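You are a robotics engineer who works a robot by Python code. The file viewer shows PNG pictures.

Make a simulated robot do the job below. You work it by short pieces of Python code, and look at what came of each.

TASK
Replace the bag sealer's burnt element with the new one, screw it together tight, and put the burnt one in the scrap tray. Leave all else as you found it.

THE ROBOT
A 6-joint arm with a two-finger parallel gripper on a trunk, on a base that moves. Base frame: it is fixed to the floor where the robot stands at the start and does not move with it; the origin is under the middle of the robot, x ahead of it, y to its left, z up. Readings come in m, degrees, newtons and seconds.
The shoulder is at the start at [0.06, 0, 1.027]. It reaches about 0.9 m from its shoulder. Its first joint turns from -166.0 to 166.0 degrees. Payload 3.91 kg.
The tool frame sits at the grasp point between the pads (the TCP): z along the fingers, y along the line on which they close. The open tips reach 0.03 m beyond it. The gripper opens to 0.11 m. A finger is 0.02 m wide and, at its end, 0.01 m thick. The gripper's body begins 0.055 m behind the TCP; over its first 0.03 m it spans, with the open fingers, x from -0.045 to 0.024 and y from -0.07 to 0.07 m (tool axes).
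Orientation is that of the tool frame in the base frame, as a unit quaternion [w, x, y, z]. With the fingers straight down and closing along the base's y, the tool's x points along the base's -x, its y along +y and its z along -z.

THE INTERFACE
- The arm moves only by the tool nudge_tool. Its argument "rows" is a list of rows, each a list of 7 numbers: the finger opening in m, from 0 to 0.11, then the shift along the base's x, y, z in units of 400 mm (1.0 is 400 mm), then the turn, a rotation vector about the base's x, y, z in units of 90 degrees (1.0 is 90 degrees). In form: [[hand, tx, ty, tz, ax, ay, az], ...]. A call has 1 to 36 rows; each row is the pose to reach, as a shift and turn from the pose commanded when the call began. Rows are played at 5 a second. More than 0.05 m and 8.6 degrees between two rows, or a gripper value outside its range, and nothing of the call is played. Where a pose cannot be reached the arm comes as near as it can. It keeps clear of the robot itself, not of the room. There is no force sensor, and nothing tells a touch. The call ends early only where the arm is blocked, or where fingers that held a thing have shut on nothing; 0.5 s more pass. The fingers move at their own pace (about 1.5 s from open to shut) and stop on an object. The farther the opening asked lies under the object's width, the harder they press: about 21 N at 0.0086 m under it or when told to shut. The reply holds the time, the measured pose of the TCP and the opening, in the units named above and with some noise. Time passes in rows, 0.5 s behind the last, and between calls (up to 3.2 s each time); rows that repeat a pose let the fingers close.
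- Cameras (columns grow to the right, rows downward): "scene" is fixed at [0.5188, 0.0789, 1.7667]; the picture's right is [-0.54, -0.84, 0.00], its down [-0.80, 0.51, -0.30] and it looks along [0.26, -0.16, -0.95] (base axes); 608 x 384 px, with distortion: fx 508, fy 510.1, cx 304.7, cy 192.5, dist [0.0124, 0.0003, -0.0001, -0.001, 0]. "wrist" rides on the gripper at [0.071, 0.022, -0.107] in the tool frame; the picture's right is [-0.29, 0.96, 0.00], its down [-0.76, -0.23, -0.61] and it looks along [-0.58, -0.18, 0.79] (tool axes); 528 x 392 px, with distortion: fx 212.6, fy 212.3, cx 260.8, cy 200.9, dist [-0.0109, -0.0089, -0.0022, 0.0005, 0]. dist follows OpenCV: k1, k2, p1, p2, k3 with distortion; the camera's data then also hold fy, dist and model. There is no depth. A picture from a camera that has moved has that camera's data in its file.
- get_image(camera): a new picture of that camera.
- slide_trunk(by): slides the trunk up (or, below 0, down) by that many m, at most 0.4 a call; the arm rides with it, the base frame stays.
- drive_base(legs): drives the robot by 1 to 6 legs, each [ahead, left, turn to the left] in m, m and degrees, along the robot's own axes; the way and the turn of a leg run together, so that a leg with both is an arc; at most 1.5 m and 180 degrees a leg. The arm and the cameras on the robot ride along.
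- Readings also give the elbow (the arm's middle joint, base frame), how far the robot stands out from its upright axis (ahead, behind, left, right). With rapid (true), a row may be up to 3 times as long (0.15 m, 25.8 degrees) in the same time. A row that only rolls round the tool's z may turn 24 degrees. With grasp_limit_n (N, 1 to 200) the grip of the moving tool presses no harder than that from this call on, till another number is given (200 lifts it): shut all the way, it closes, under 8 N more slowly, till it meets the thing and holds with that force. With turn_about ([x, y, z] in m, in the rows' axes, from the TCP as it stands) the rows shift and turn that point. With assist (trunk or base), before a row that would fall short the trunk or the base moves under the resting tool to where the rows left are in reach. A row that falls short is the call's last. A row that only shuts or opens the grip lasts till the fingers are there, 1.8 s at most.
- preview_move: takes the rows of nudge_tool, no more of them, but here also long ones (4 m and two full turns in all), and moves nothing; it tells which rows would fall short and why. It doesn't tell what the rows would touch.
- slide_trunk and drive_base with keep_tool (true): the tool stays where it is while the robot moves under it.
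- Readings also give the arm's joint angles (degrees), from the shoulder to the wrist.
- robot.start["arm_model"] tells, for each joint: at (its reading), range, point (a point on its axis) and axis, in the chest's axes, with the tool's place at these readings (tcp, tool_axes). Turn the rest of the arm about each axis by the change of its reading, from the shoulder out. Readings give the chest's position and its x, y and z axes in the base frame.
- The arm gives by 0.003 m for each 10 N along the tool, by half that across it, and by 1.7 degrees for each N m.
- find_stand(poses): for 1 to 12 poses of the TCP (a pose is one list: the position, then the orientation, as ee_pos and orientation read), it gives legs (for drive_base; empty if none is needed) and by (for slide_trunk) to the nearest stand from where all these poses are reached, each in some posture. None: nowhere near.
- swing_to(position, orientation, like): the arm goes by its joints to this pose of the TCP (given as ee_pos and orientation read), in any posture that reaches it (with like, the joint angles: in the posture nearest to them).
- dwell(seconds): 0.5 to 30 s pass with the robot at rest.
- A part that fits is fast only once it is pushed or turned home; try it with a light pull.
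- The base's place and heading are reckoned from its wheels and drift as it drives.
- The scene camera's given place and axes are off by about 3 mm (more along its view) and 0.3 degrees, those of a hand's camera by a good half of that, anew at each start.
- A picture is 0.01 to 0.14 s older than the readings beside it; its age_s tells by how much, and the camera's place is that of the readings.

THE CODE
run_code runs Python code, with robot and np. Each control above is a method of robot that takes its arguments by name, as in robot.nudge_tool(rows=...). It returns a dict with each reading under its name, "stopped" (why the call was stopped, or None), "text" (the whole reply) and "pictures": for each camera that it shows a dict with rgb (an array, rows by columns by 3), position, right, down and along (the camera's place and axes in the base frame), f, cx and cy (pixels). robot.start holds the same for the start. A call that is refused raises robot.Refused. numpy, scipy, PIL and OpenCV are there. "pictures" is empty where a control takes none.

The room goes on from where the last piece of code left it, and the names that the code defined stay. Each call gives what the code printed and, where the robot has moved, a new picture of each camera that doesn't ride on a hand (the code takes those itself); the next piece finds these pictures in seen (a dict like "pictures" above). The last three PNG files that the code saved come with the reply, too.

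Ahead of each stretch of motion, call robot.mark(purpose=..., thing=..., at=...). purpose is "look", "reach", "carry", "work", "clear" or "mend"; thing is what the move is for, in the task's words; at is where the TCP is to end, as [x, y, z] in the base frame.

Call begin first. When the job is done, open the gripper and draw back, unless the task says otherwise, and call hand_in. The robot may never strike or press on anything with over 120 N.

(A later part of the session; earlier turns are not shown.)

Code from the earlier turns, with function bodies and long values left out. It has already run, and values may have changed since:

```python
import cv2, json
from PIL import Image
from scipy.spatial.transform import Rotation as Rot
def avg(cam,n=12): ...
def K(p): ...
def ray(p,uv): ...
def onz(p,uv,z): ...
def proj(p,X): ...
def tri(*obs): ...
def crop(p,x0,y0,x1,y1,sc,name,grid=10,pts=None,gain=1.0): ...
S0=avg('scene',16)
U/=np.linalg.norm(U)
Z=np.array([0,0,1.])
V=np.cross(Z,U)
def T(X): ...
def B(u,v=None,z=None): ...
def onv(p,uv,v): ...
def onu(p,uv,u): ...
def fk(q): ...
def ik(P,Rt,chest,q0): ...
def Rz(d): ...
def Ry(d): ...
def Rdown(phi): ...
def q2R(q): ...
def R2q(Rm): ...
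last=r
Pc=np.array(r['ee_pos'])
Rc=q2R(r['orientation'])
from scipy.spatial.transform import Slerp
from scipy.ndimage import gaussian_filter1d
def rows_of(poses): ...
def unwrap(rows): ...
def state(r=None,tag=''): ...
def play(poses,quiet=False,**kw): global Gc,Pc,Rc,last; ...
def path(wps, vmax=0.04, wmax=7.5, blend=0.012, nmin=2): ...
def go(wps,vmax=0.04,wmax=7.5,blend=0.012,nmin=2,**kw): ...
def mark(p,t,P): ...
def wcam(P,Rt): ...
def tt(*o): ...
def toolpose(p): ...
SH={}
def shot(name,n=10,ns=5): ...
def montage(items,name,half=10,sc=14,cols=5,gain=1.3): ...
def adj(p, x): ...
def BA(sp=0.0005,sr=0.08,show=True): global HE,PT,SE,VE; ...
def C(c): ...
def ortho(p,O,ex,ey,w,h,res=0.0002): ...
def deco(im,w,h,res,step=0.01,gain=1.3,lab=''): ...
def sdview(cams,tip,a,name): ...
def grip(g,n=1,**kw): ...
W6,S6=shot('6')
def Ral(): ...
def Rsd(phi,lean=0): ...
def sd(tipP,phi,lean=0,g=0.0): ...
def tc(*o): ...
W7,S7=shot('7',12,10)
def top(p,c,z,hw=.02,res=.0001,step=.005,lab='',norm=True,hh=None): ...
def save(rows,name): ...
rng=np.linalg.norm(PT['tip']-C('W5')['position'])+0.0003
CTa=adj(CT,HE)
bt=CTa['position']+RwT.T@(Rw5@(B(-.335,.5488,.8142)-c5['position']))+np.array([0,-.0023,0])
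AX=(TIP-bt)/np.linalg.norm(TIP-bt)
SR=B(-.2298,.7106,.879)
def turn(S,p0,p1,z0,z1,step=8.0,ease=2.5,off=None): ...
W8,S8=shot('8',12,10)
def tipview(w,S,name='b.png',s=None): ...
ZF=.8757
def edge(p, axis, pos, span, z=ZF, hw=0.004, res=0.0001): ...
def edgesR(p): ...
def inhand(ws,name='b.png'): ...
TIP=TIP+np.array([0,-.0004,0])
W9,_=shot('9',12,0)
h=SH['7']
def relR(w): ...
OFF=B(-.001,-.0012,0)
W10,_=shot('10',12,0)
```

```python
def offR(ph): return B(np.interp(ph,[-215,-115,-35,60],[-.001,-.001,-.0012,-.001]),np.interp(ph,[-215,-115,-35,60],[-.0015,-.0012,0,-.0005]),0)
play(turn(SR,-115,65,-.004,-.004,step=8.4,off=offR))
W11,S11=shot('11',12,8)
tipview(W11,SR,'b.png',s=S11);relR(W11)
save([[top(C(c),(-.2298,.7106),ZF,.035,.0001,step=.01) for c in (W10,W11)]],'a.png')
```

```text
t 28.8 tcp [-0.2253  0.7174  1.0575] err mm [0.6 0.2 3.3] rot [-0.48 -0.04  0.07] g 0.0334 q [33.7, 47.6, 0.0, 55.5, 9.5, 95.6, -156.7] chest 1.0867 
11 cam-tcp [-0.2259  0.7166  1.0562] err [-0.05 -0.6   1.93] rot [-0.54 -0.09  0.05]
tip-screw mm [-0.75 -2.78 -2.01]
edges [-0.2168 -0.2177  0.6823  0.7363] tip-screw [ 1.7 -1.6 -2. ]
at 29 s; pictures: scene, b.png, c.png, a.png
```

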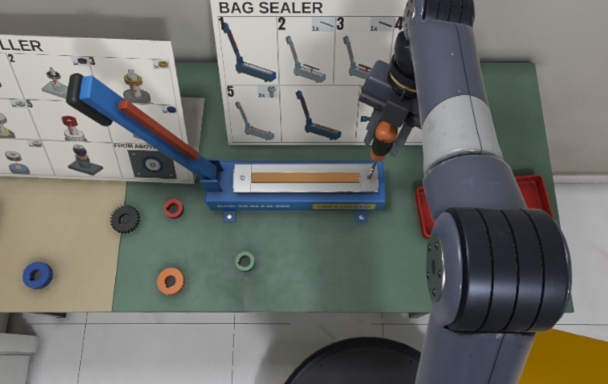

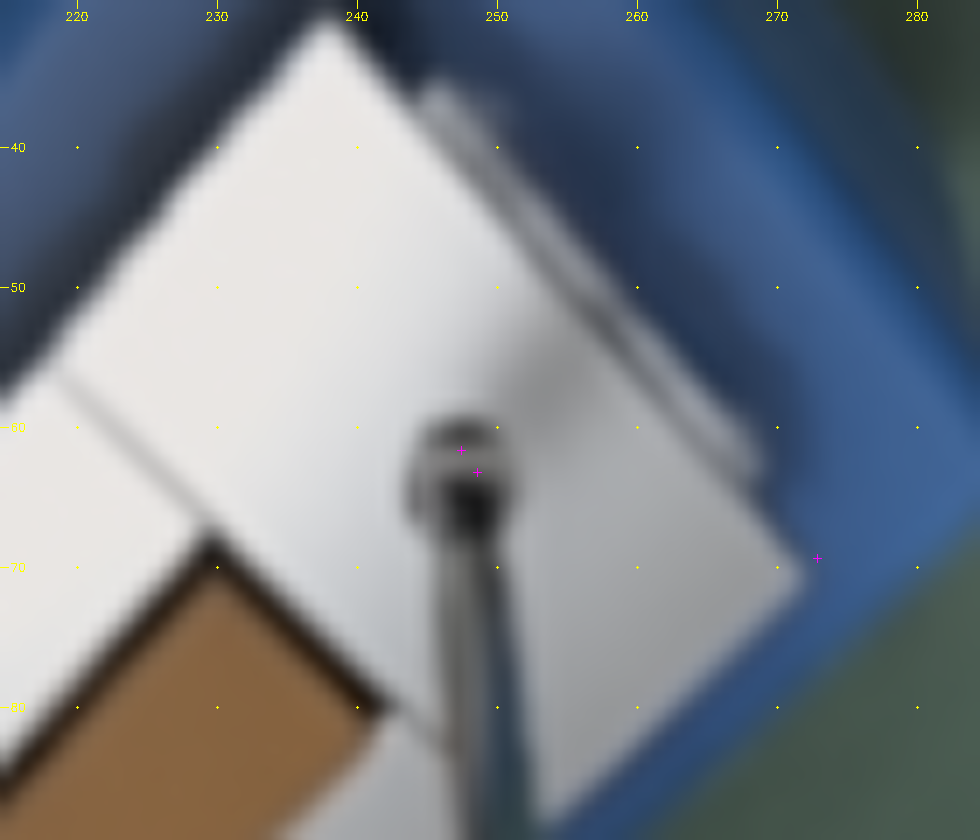

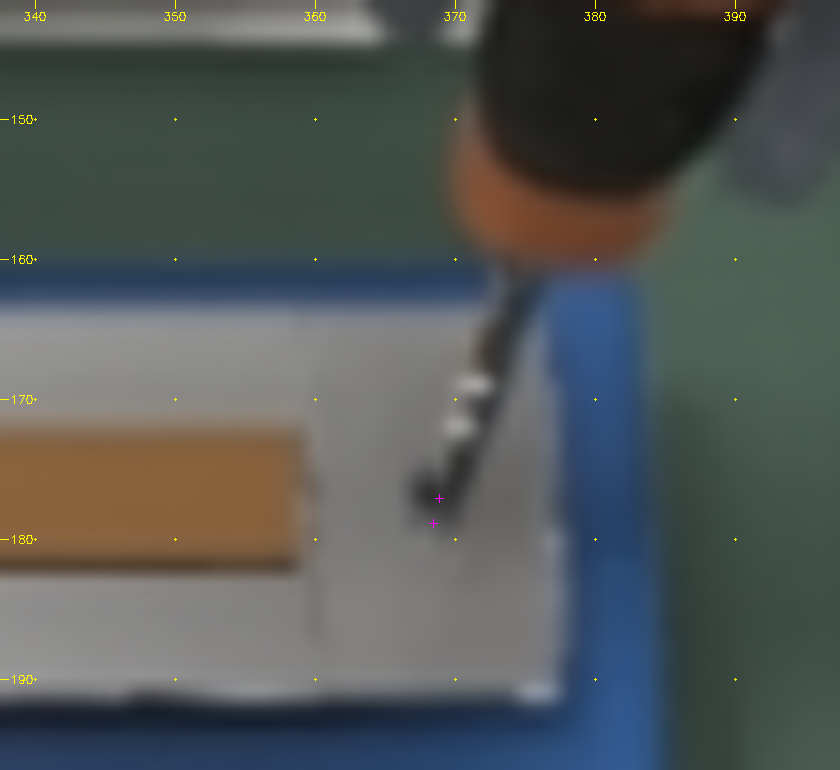

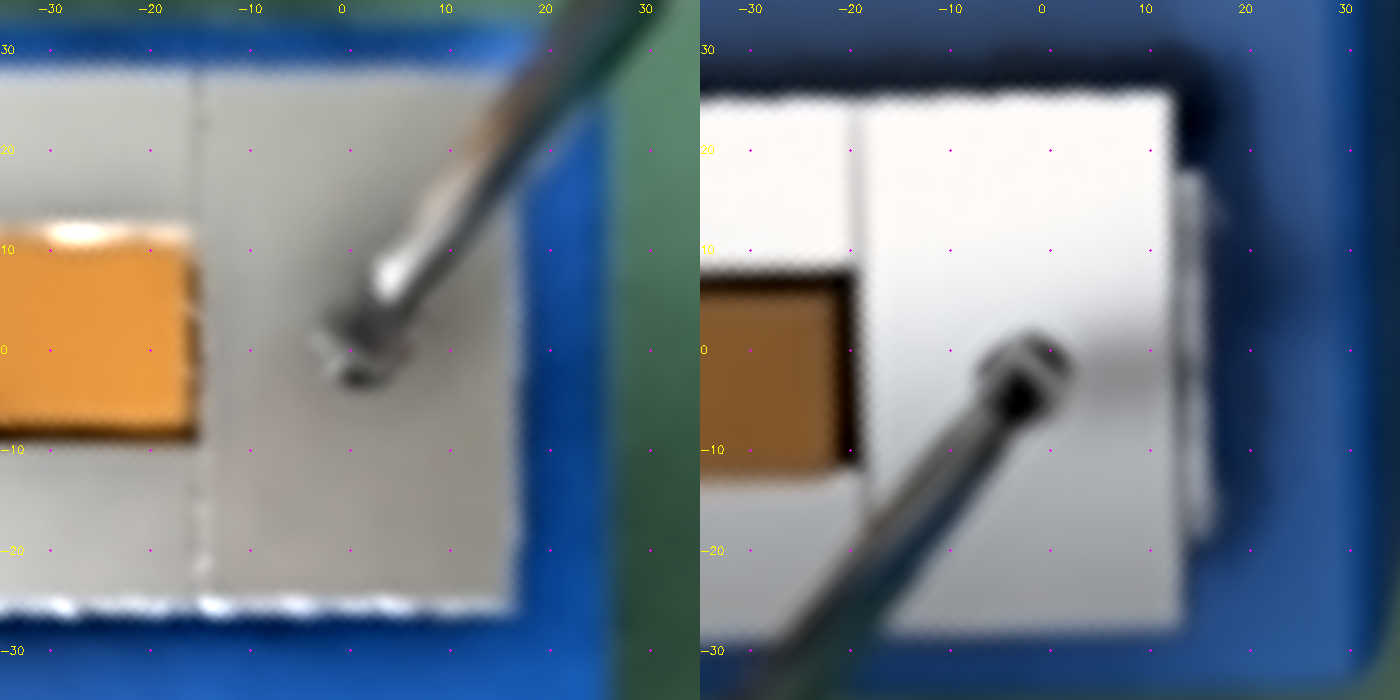

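```python
W11b,S11b=shot('11b',12,12)
relR(W11b)
inhand([W8,W10,W11,W11b])
save([[top(C(c),(-.348,.7106),ZF,.15,.0002,step=.01,hh=.035)] for c in ('S',S11b,W11,W11b)],'a.png')
crop(W11b,0,0,528,300,3,'c.png',grid=20)
```

```text
11b cam-tcp [-0.2259  0.7166  1.0562] err [-0.05 -0.6   1.93] rot [-0.54 -0.09  0.05]
edges [-0.2168 -0.2177  0.6823  0.7363] tip-screw [ 1.7 -1.6 -2. ]
at 29 s; pictures: b.png, a.png, c.png
```

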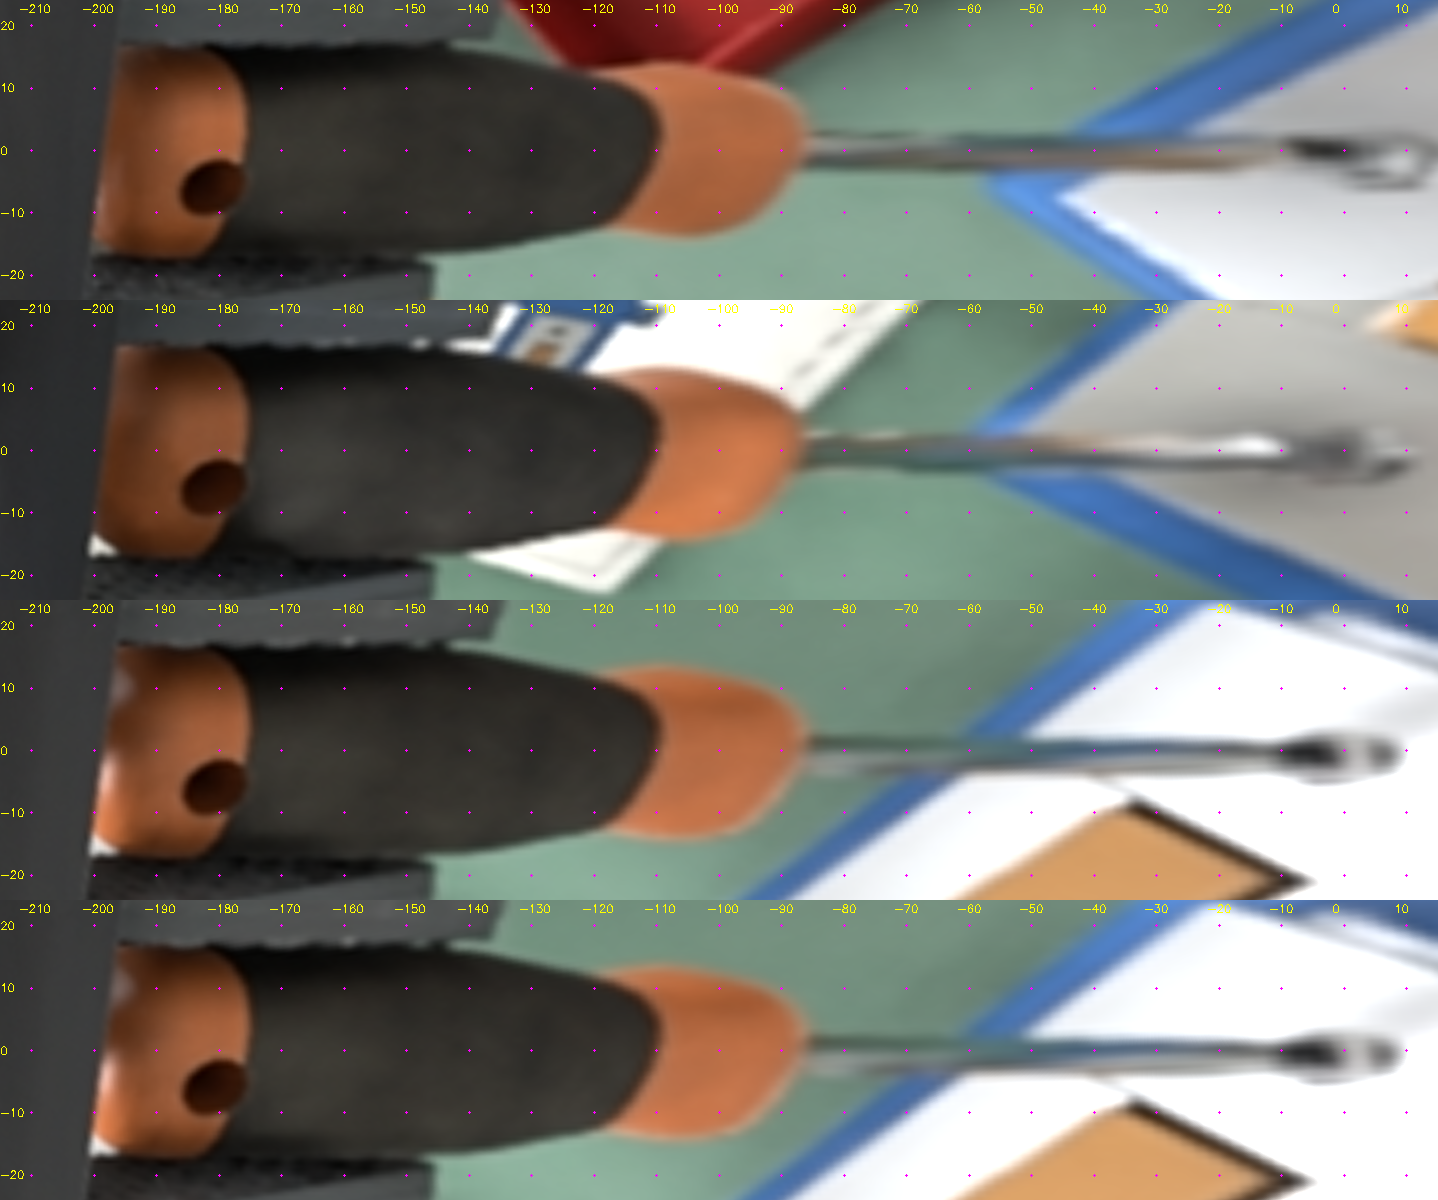

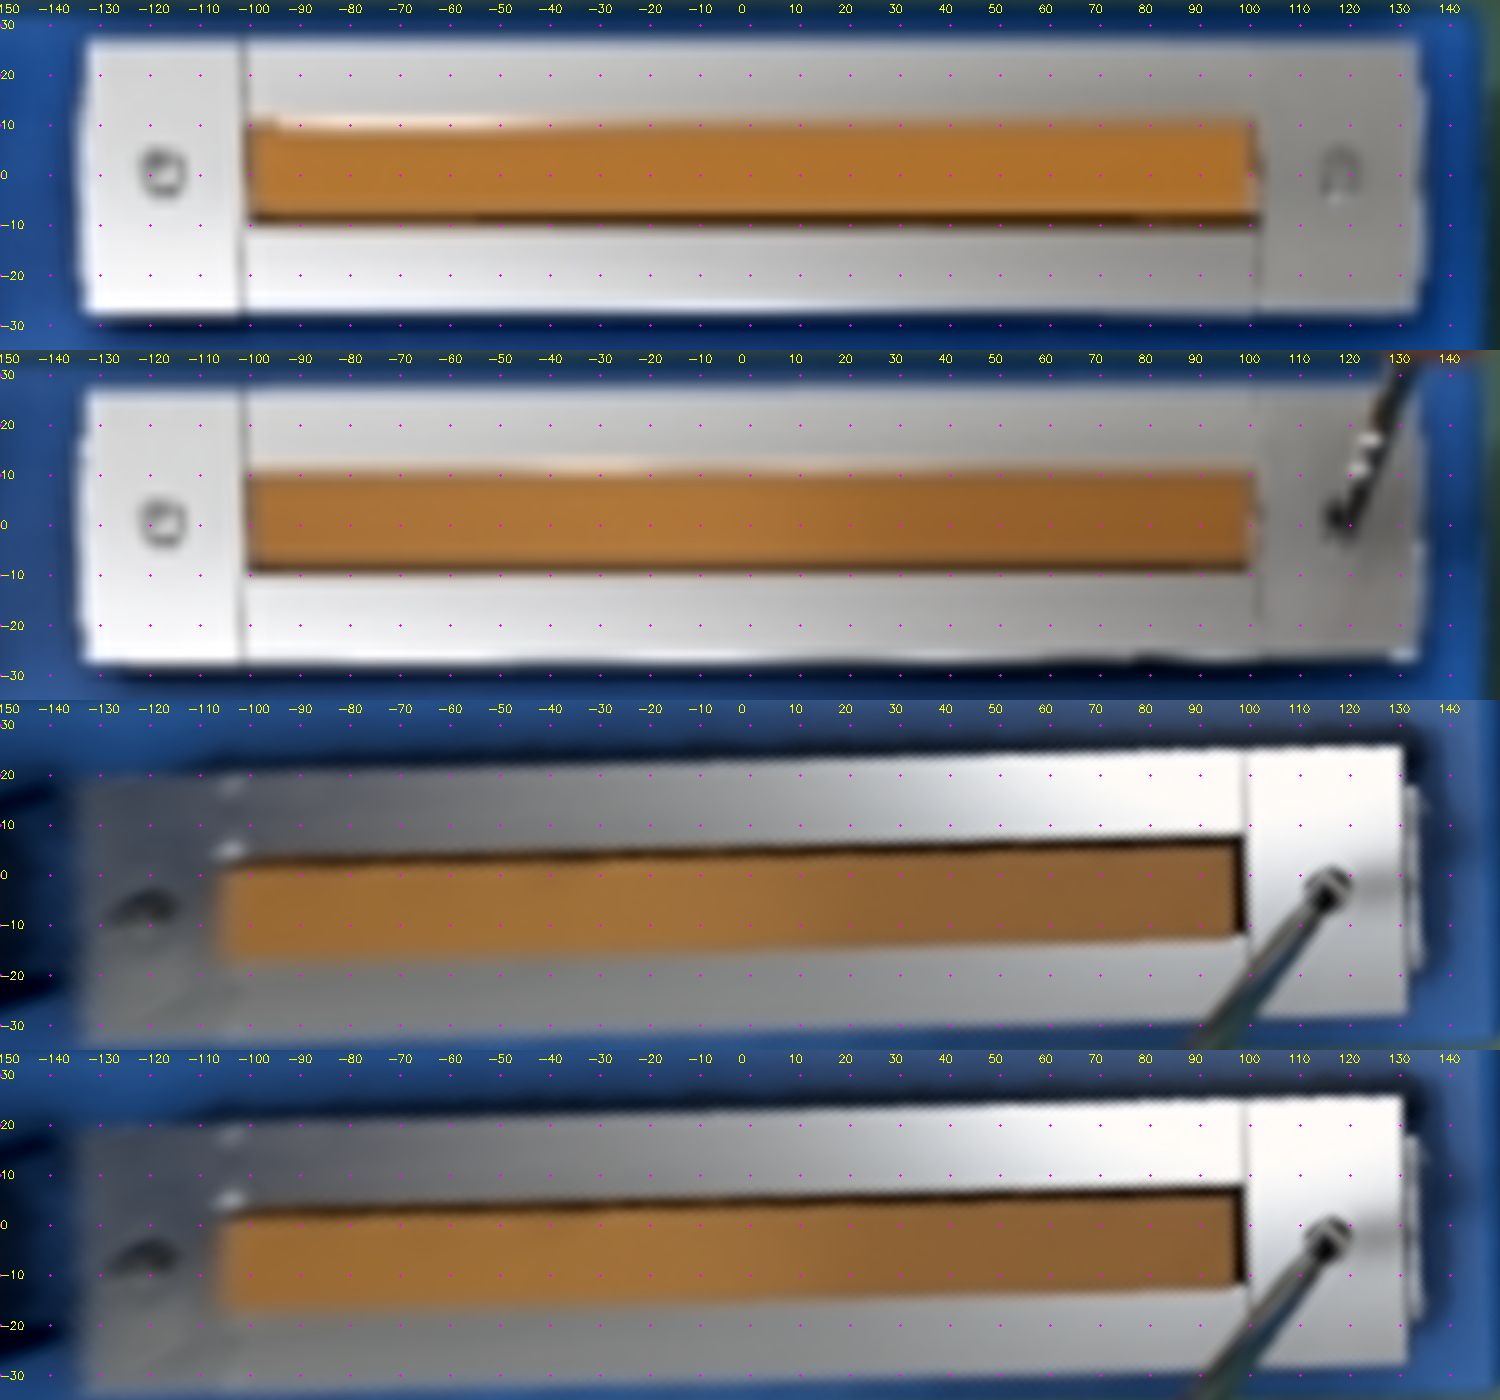

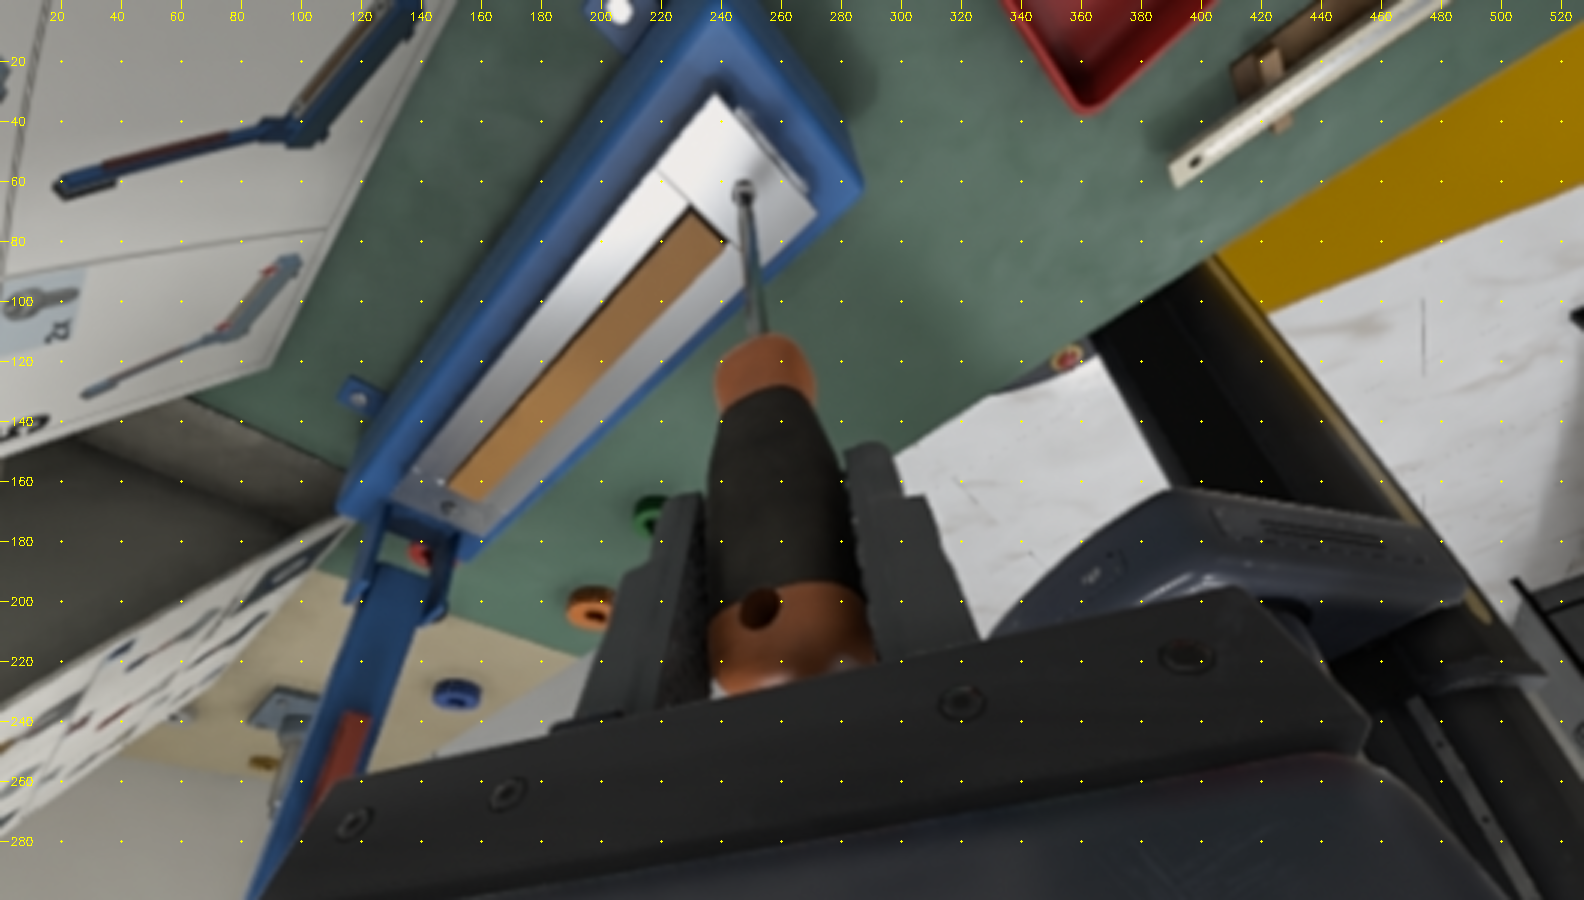

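```python
def ease(ps,fr=0.93):
    # soft landing: one short last step
    P0,R0=(ps[-2][0],ps[-2][1]) if len(ps)>1 else (Pc,Rc)
    P1,R1,g=ps[-1]
    return ps[:-1]+[(P0+(P1-P0)*fr,Slerp([0,1],Rot.from_matrix([R0,R1]))(fr).as_matrix(),g),ps[-1]]
play(ease(path([sd(SR+offR(65)+Z*.010,65)],vmax=.008)))
W12,S12=shot('12',12,12)
tipview(W12,SR,'b.png');relR(W12)
save([[top(C(c),(-.2298,.7106),ZF,.025,.0001,step=.01) for c in ('W7',W11,W12)]],'a.png')
save([[top(C(c),(-.348,.7106),ZF,.15,.0002,step=.01,hh=.035)] for c in ('S',S12,W12)],'c.png')
print(edgesR(C('S')),edgesR(C(S7)),edgesR(C(S11b)),edgesR(C(S12)))
```

```text
t 30.2 tcp [-0.226  0.717  1.07 ] err mm [-0.2 -0.2  1.8] rot [-0.04  0.19 -0.11] g 0.0334 q [33.7, 46.6, 0.0, 55.0, 9.7, 96.6, -156.4] chest 1.0867 
12 cam-tcp [-0.2264  0.7174  1.0694] err [-0.59  0.22  1.16] rot [-0.1   0.14 -0.2 ]
tip-screw mm [-2.07 -0.59 11.19]
edges [-0.2174 -0.2174  0.6826  0.7367] tip-screw [ 0.5  0.2 11.2]
[-0.2145 -0.2143  0.683   0.7377] [-0.2145 -0.2174  0.6829  0.7377] [-0.2144 -0.2178  0.6842  0.7392] [-0.2145 -0.2185  0.6843  0.7393]
at 30 s; pictures: scene, b.png, a.png, c.png
```

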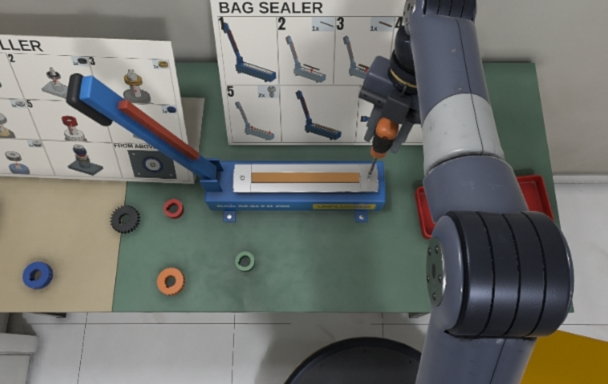

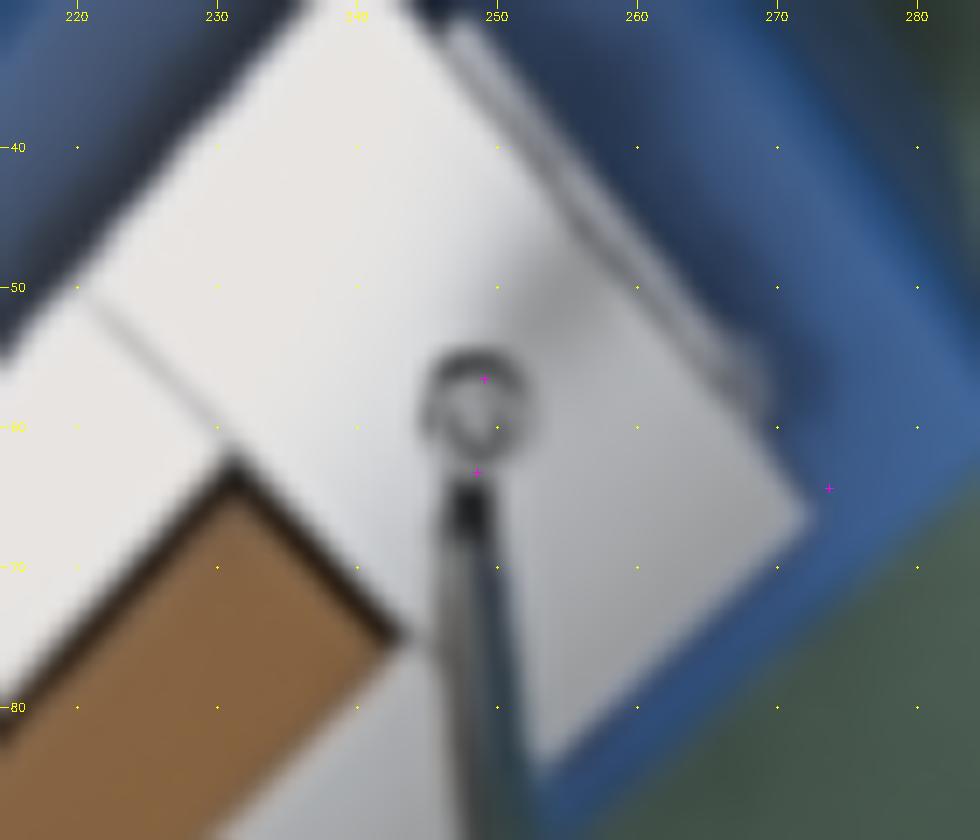

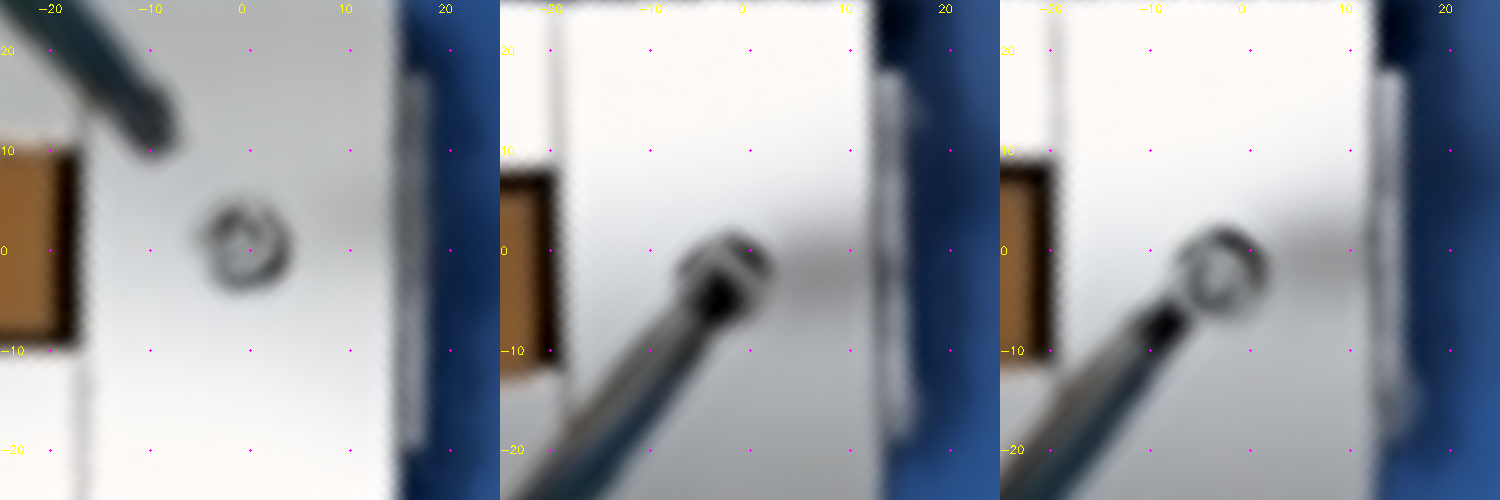

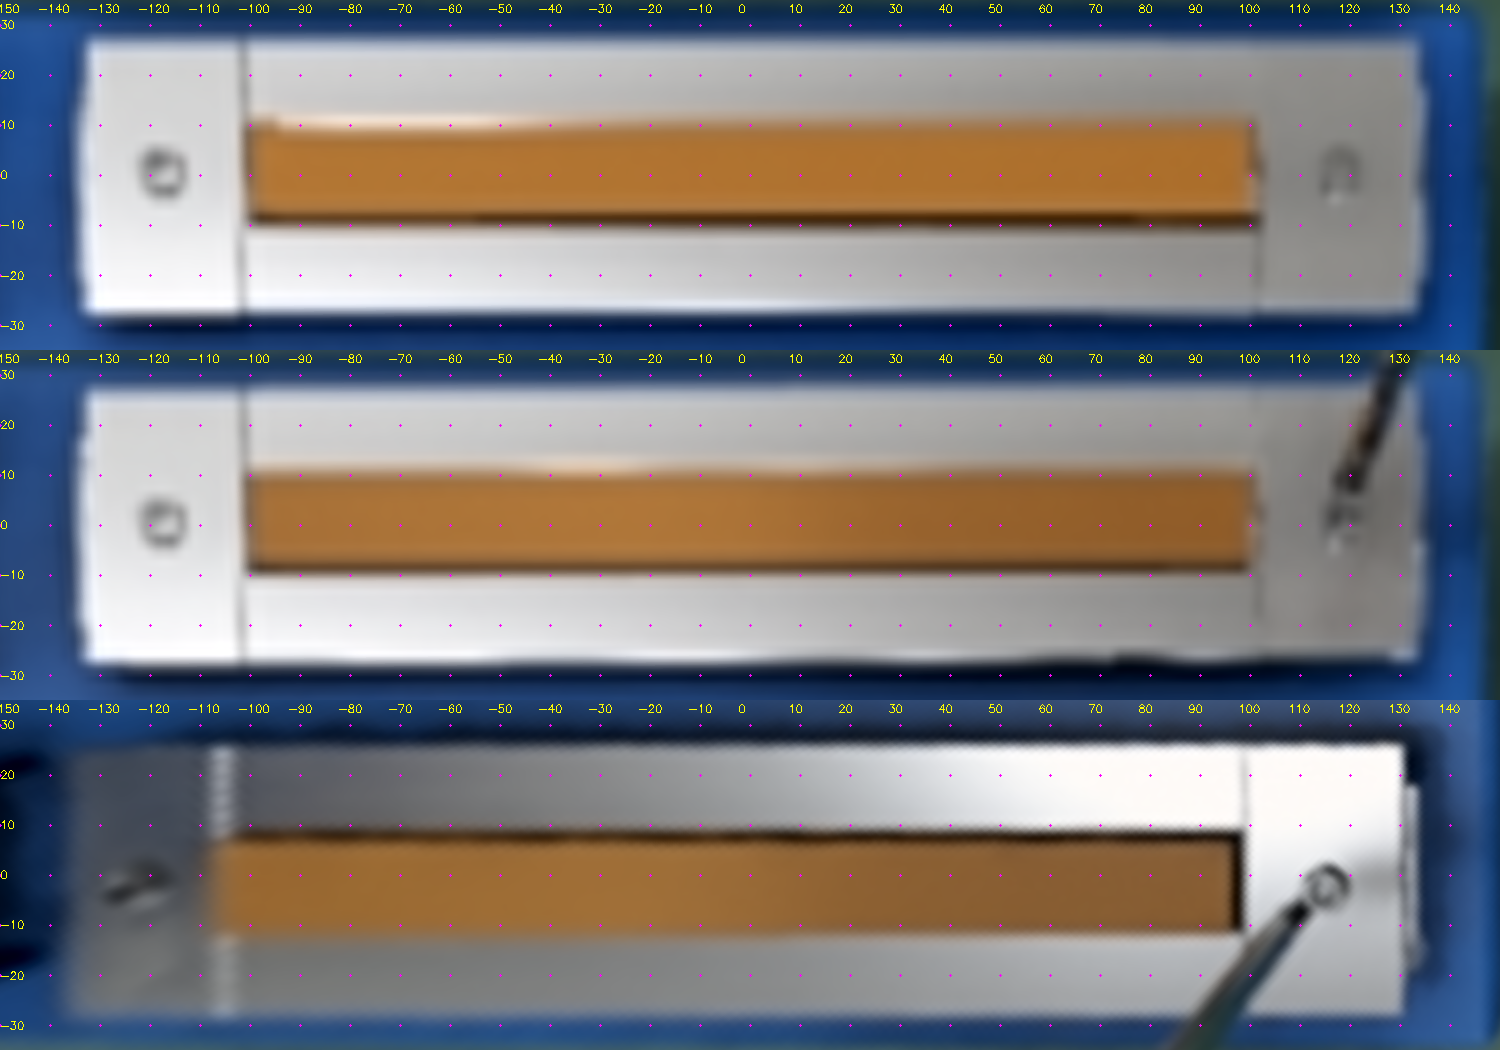

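```python
o,d=ray(CTa,(248.1,63.6));TIP=o+d*rng;AX=(TIP-bt)/np.linalg.norm(TIP-bt);print(TIP,AX)
def offR(ph): return B(np.interp(ph,[-215,-115,-35,60],[-.0012,-.0005,-.0012,-.0012]),np.interp(ph,[-215,-115,-35,60],[-.0016,-.0012,-.0002,-.0014]),0)
def rewind(S,off,p0,p1,zs=.010,ze=.005):
    ps=turn(S,p0,p1,zs,zs,step=22,off=off)
    ps[-1]=sd(S+off(p1)+Z*(zs+ze)/2,p1)
    return ps+[sd(S+off(p1)+Z*ze,p1)]
def seat(S,off,ph,z0,z1): return [sd(S+off(ph)+Z*z,ph) for z in np.linspace(z0,z1,4)[1:]]
mark('work','right screw',sd(SR-Z*.004,65)[0])
play(ease(rewind(SR,offR,65,-215)+seat(SR,offR,-215,.005,-.003)),rapid=True)
W13,_=shot('13',12,0)
tipview(W13,SR,'b.png');relR(W13)
save([[top(C(c),(-.2298,.7106),ZF,.035,.0001,step=.01) for c in (W9,W13)]],'a.png')
```

```text
[0.0545 0.0024 0.1708] [0.3488 0.0197 0.937 ]
 t 34.2 tcp [-0.2371  0.7157  1.0584] err mm [0.2 0.8 3.3] rot [-0.07 -0.49  0.29] g 0.0334 q [22.8, 45.2, 0.0, 59.4, -14.0, 90.9, 136.2] chest 1.0868 
13 cam-tcp [-0.2384  0.716   1.0591] err [-1.13  1.1   4.01] rot [-0.13 -0.5   0.35]
tip-screw mm [-0.73 -0.88  1.08]
edges [-0.2169 -0.2159  0.6821  0.7375] tip-screw [ 0.9 -0.2  1.1]
at 34 s; pictures: scene, b.png, a.png
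```

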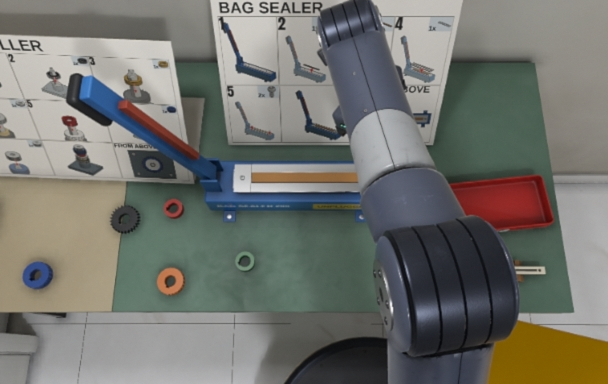

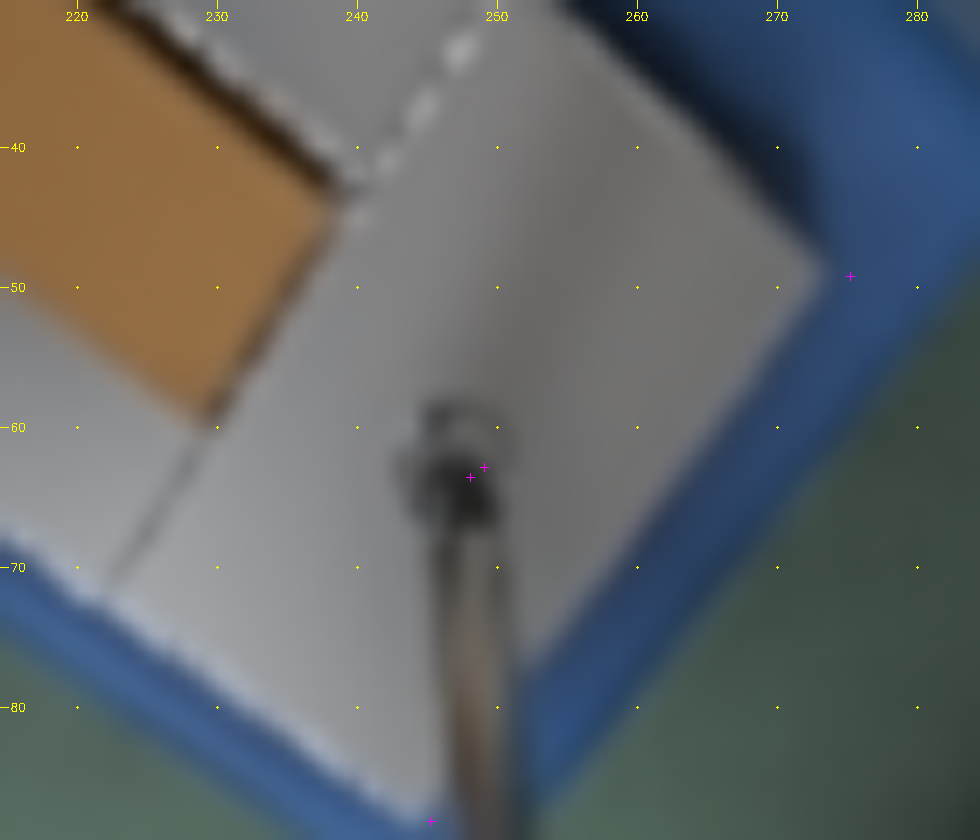

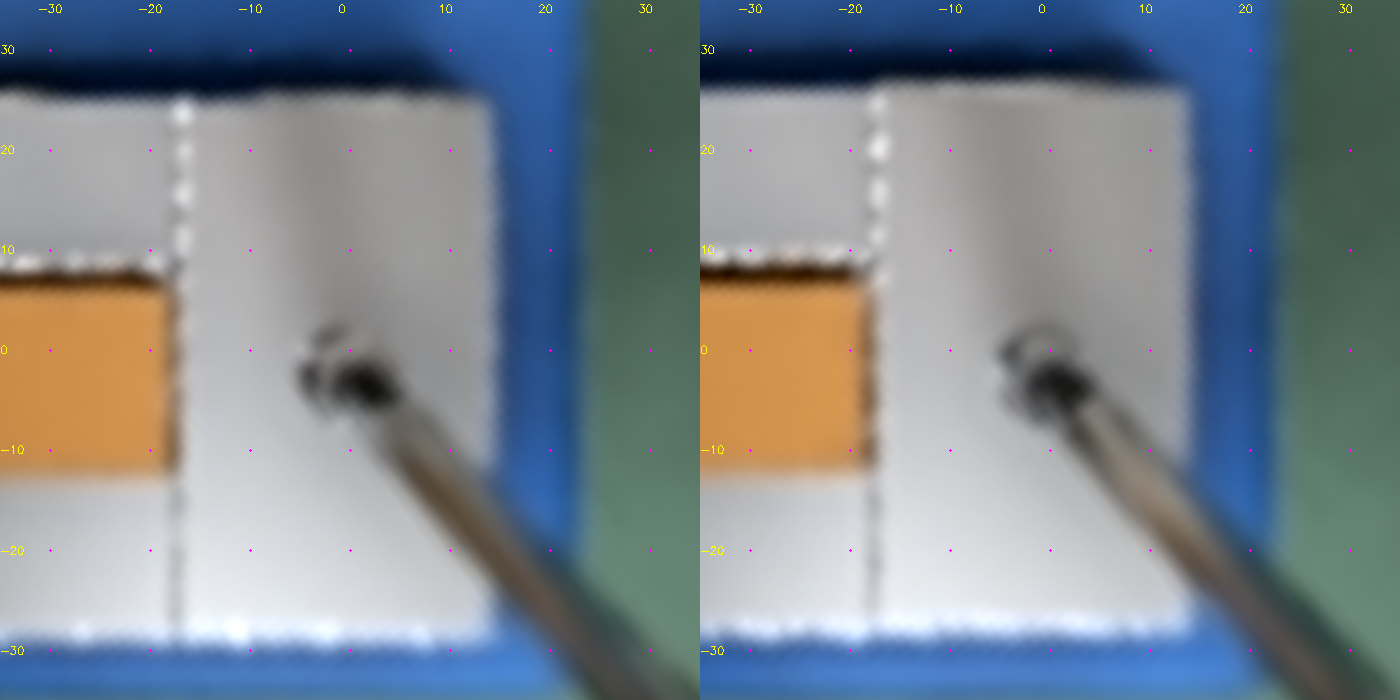

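```python
def zt_(w=None):
    P=np.array(last['ee_pos']);Rm=q2R(last['orientation']);z=[(P+Rm@TIP)[2]]
    if w is not None:
        P,Rm=toolpose(w);z.append((P+Rm@TIP)[2])
    p,r_,_=fk(last['joint angles']);ca=np.array(last['chest axes']).T
    z.append((np.array(last['chest position'])+ca@(p+r_@TIP))[2])
    return ((np.array(z)-.879)*1000).round(1)
for k in ('7','8','9','10','11','12','13'):
    sv=last;last=SH[k]['r'];print(k,zt_(SH[k]['w']));last=sv
play(turn(SR,-215,65,-.003,-.0025,step=8.5,off=offR))
W14,_=shot('14',10,0);print('z',zt_(W14))
play(ease(path([sd(SR+offR(65)+Z*.010,65)],vmax=.008)))
W15,S15=shot('15',12,12);print('z',zt_(W15))
tipview(W15,SR,'b.png');relR(W15)
save([[top(C(c),(-.2298,.7106),ZF,.025,.0001,step=.01) for c in (W12,W14,W15)]],'a.png')
print(edgesR(C(S15)))
```

```text
7 [24.7 24.6 25.8]
8 [6.5 5.9 8. ]
9 [-0.6 -0.6 -0.5]
10 [-2.1 -0.5 -0.9]
11 [-0.5 -1.9 -0.6]
12 [11.9 11.3 11.5]
13 [0.4 1.1 1.1]
 t 41.7 tcp [-0.2262  0.7173  1.0586] err mm [0.1 0.8 3. ] rot [-0.37 -0.22  0.09] g 0.0334 q [33.5, 47.4, 0.0, 55.5, 9.1, 95.6, -156.5] chest 1.0868 
14 cam-tcp [-0.2269  0.7166  1.0577] err [-0.56  0.15  2.12] rot [-0.42 -0.08 -0.02]
z [ 0.5 -0.3  1. ]
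 t 43.1 tcp [-0.2261  0.7184  1.0695] err mm [0.2 2.  1.4] rot [-0.03 -0.22 -0.04] g 0.0334 q [33.5, 46.6, 0.0, 54.9, 9.1, 96.7, -156.2] chest 1.0867 
15 cam-tcp [-0.2269  0.718   1.069 ] err [-0.61  1.51  0.88] rot [ 0.04 -0.22 -0.01]
z [11.4 10.9 11.7]
tip-screw mm [-1.11  0.24 10.86]
edges [-0.2181 -0.2181  0.6834  0.7375] tip-screw [ 2.2  0.3 10.9]
[-0.2144 -0.2181  0.6835  0.7392]
at 43 s; pictures: scene, b.png, a.png
```

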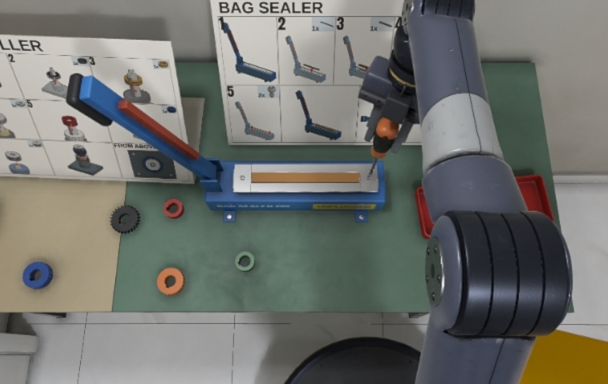

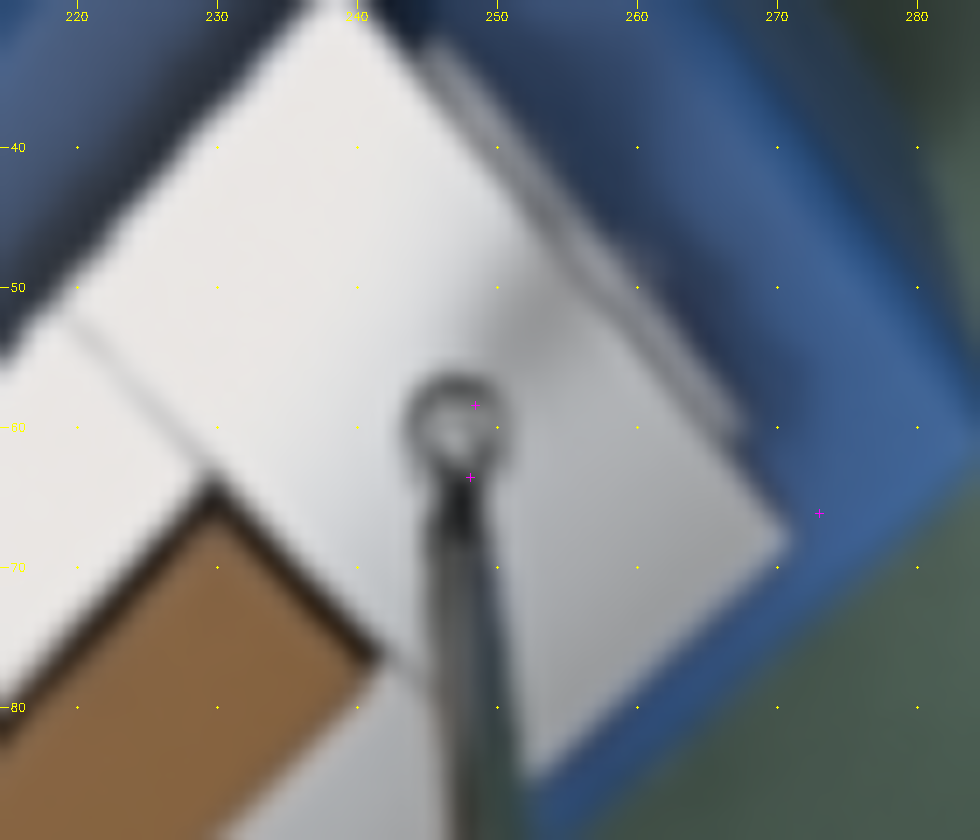

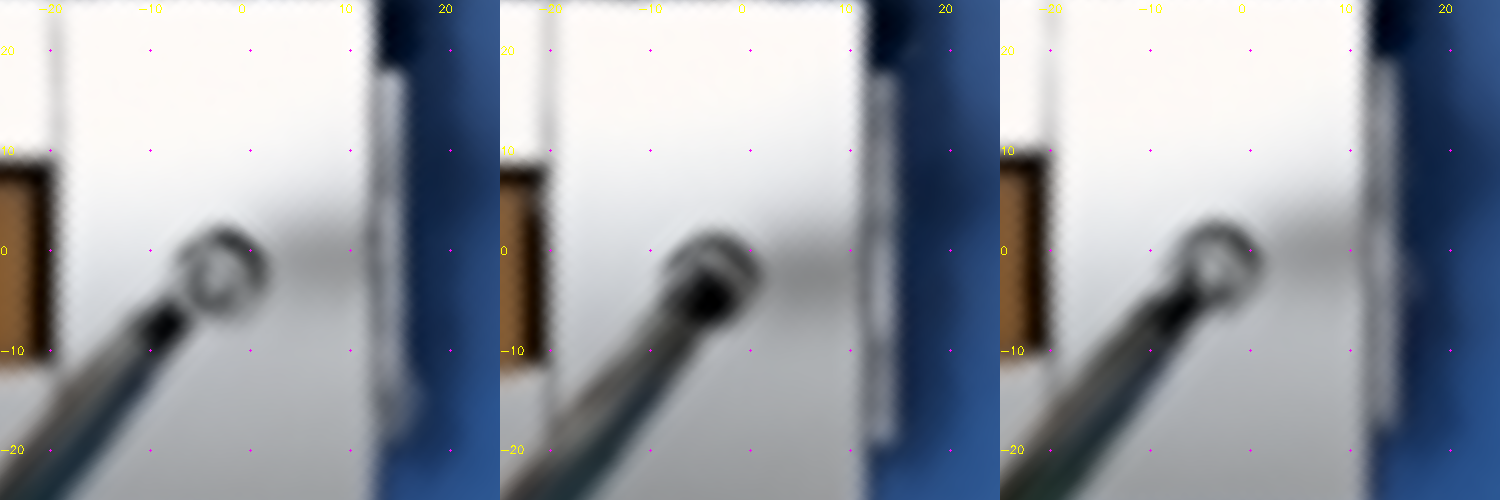

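```python
def diffim(a,b,box,sc,name):
    x0,y0,x1,y1=box;A=a['rgb'][y0:y1,x0:x1];Bb=b['rgb'][y0:y1,x0:x1]
    d=np.clip(128+3*(Bb*A.mean()/Bb.mean()-A),0,255)
    Image.fromarray(np.vstack([cv2.resize(np.clip(i,0,255).astype(np.uint8),None,fx=sc,fy=sc,interpolation=cv2.INTER_CUBIC) for i in (A,Bb,d)])).save(name)
diffim(S0,S15,(195,150,400,228),6,'a.png')
for p in (S0,S7,S12,S15):
    c=C(p);print([round(edge(c,1,v,sp),4) for v in(.6838,.7375) for sp in((-.478,-.455),(-.36,-.33),(-.27,-.25))])
```

```text
[np.float64(0.6829), np.float64(0.6832), np.float64(0.6828), np.float64(0.7376), np.float64(0.7378), np.float64(0.7378)]
[np.float64(0.6829), np.float64(0.6832), np.float64(0.6828), np.float64(0.7376), np.float64(0.7378), np.float64(0.7378)]
[np.float64(0.6829), np.float64(0.6832), np.float64(0.6836), np.float64(0.7376), np.float64(0.7388), np.float64(0.7391)]
[np.float64(0.683), np.float64(0.6833), np.float64(0.6842), np.float64(0.7376), np.float64(0.7389), np.float64(0.7392)]
at 43 s; pictures: a.png
```

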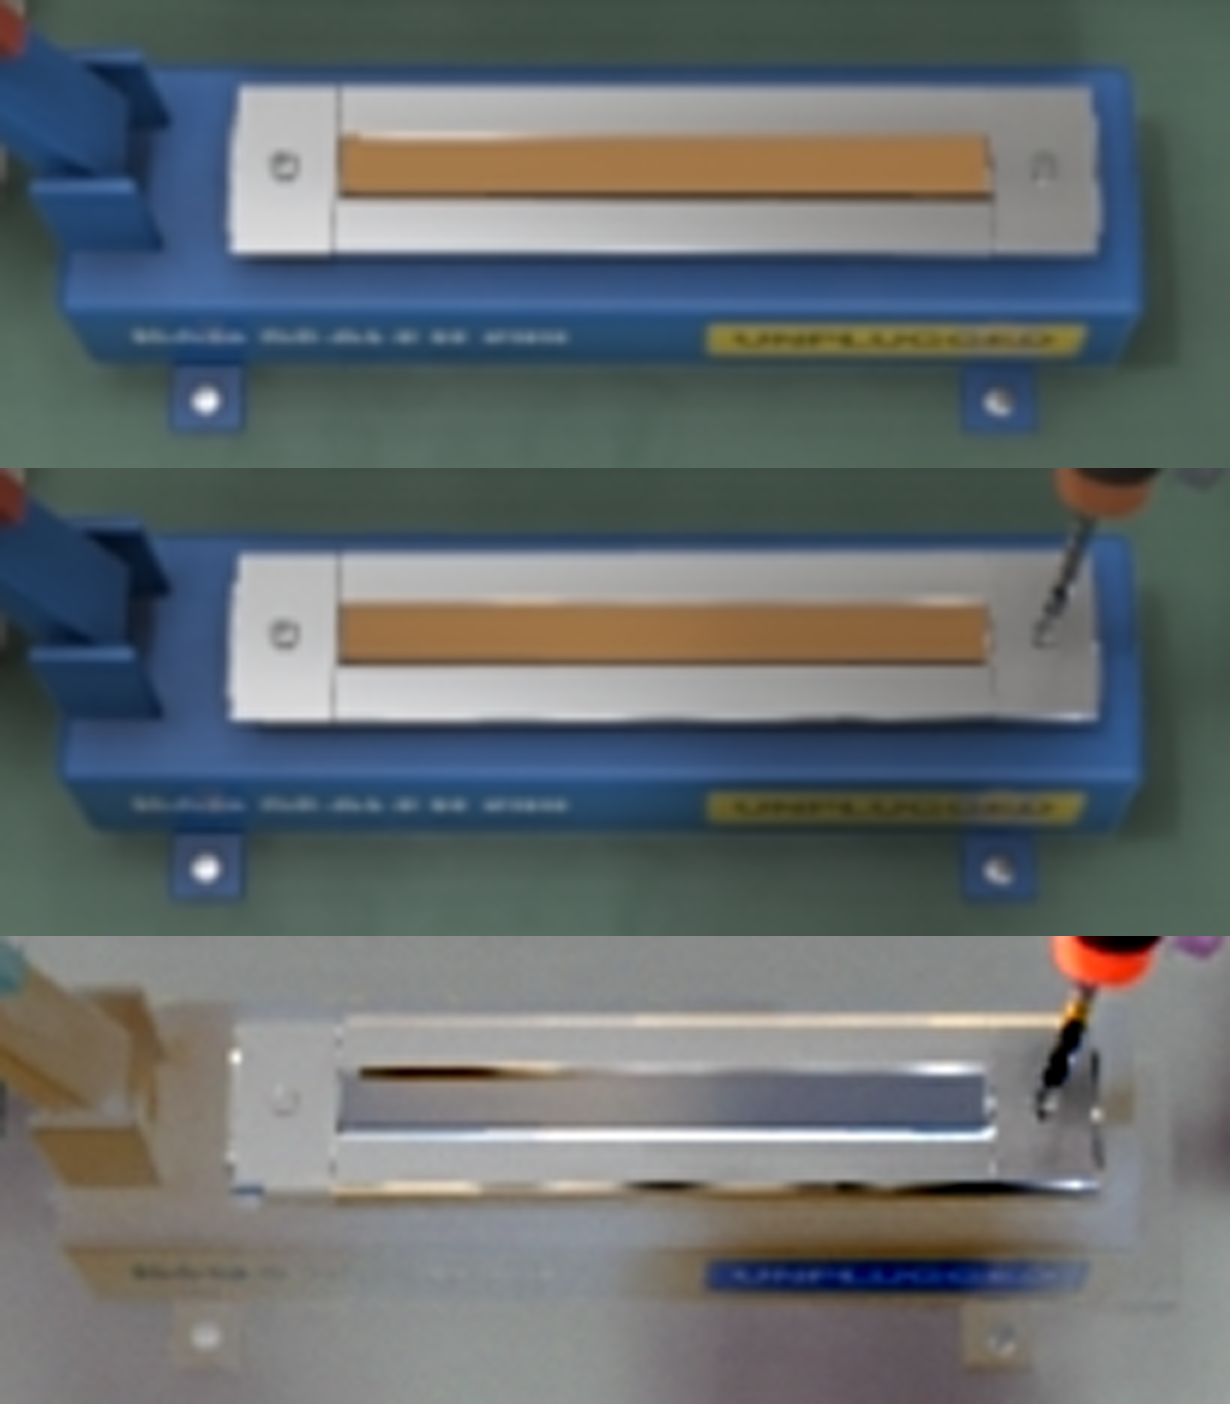

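```python
def settip(uv):
    global TIP,AX
    o,d=ray(CTa,uv);TIP=o+d*rng;AX=(TIP-bt)/np.linalg.norm(TIP-bt);print('TIP',TIP)
settip((247.5,63.5))
def offR(ph): return B(np.interp(ph,[-215,-115,-35,60],[-.0008,0,-.0012,-.002]),np.interp(ph,[-215,-115,-35,60],[-.0018,-.001,0,-.0016]),0)
play(ease(rewind(SR,offR,65,-215,.010,.006)+seat(SR,offR,-215,.006,-.002)),rapid=True)
W16,_=shot('16',10,0);print('z',zt_(W16));e=relR(W16)
tipview(W16,SR,'c.png')
assert np.linalg.norm(e[:2])<.0025
play(turn(SR,-215,65,-.0025,-.002,step=8.5,off=offR))
W17,_=shot('17',10,0);print('z',zt_(W17))
play(ease(path([sd(SR+offR(65)+Z*.012,65)],vmax=.008)))
W18,S18=shot('18',12,12);print('z',zt_(W18))
tipview(W18,SR,'b.png');relR(W18)
save([[top(C(c),(-.2298,.7106),ZF,.025,.0001,step=.01) for c in r_] for r_ in ((W12,W15,W18),(W11,W14,W17))],'a.png')
print(edgesR(C(S18)))
```

```text
TIP [0.0547 0.0018 0.1708]
 t 47.3 tcp [-0.2366  0.7158  1.0586] err mm [0.3 1.  2.4] rot [-0.08 -0.09  0.24] g 0.0334 q [23.0, 45.2, 0.0, 59.4, -13.9, 90.9, 136.1] chest 1.0868 
16 cam-tcp [-0.2375  0.7163  1.0586] err [-0.67  1.63  2.43] rot [-0.17 -0.15  0.07]
z [0.5 0.5 0.9]
edges [-0.2173 -0.2162  0.6819  0.7369] tip-screw [0.9 0.4 0.5]
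tip-screw mm [-0.99 -0.69  0.47]
 t 54.6 tcp [-0.2256  0.7171  1.06  ] err mm [1.4 1.  3.8] rot [-0.33 -0.24 -0.01] g 0.0331 q [33.4, 47.4, 0.0, 55.5, 9.0, 95.9, -156.2] chest 1.0867 
17 cam-tcp [-0.2273  0.7169  1.0595] err [-0.29  0.67  3.38] rot [-0.34 -0.3  -0.04]
z [1.9 1.4 1.1]
 t 55.8 tcp [-0.227   0.7173  1.0713] err mm [0.  1.1 1.1] rot [-0.26 -0.01 -0.11] g 0.0331 q [33.4, 46.6, 0.0, 54.6, 9.4, 97.3, -155.9] chest 1.0867 
18 cam-tcp [-0.2288  0.7168  1.0719] err [-1.7   0.66  1.7 ] rot [-0.24  0.03 -0.22]
z [13.2 13.7 13.9]
tip-screw mm [-3.81 -1.69 13.73]
edges [-0.2182 -0.2183  0.6825  0.7368] tip-screw [-0.4 -0.8 13.7]
[-0.2144 -0.2143  0.6835  0.7393]
at 56 s; pictures: scene, c.png, b.png, a.png
```

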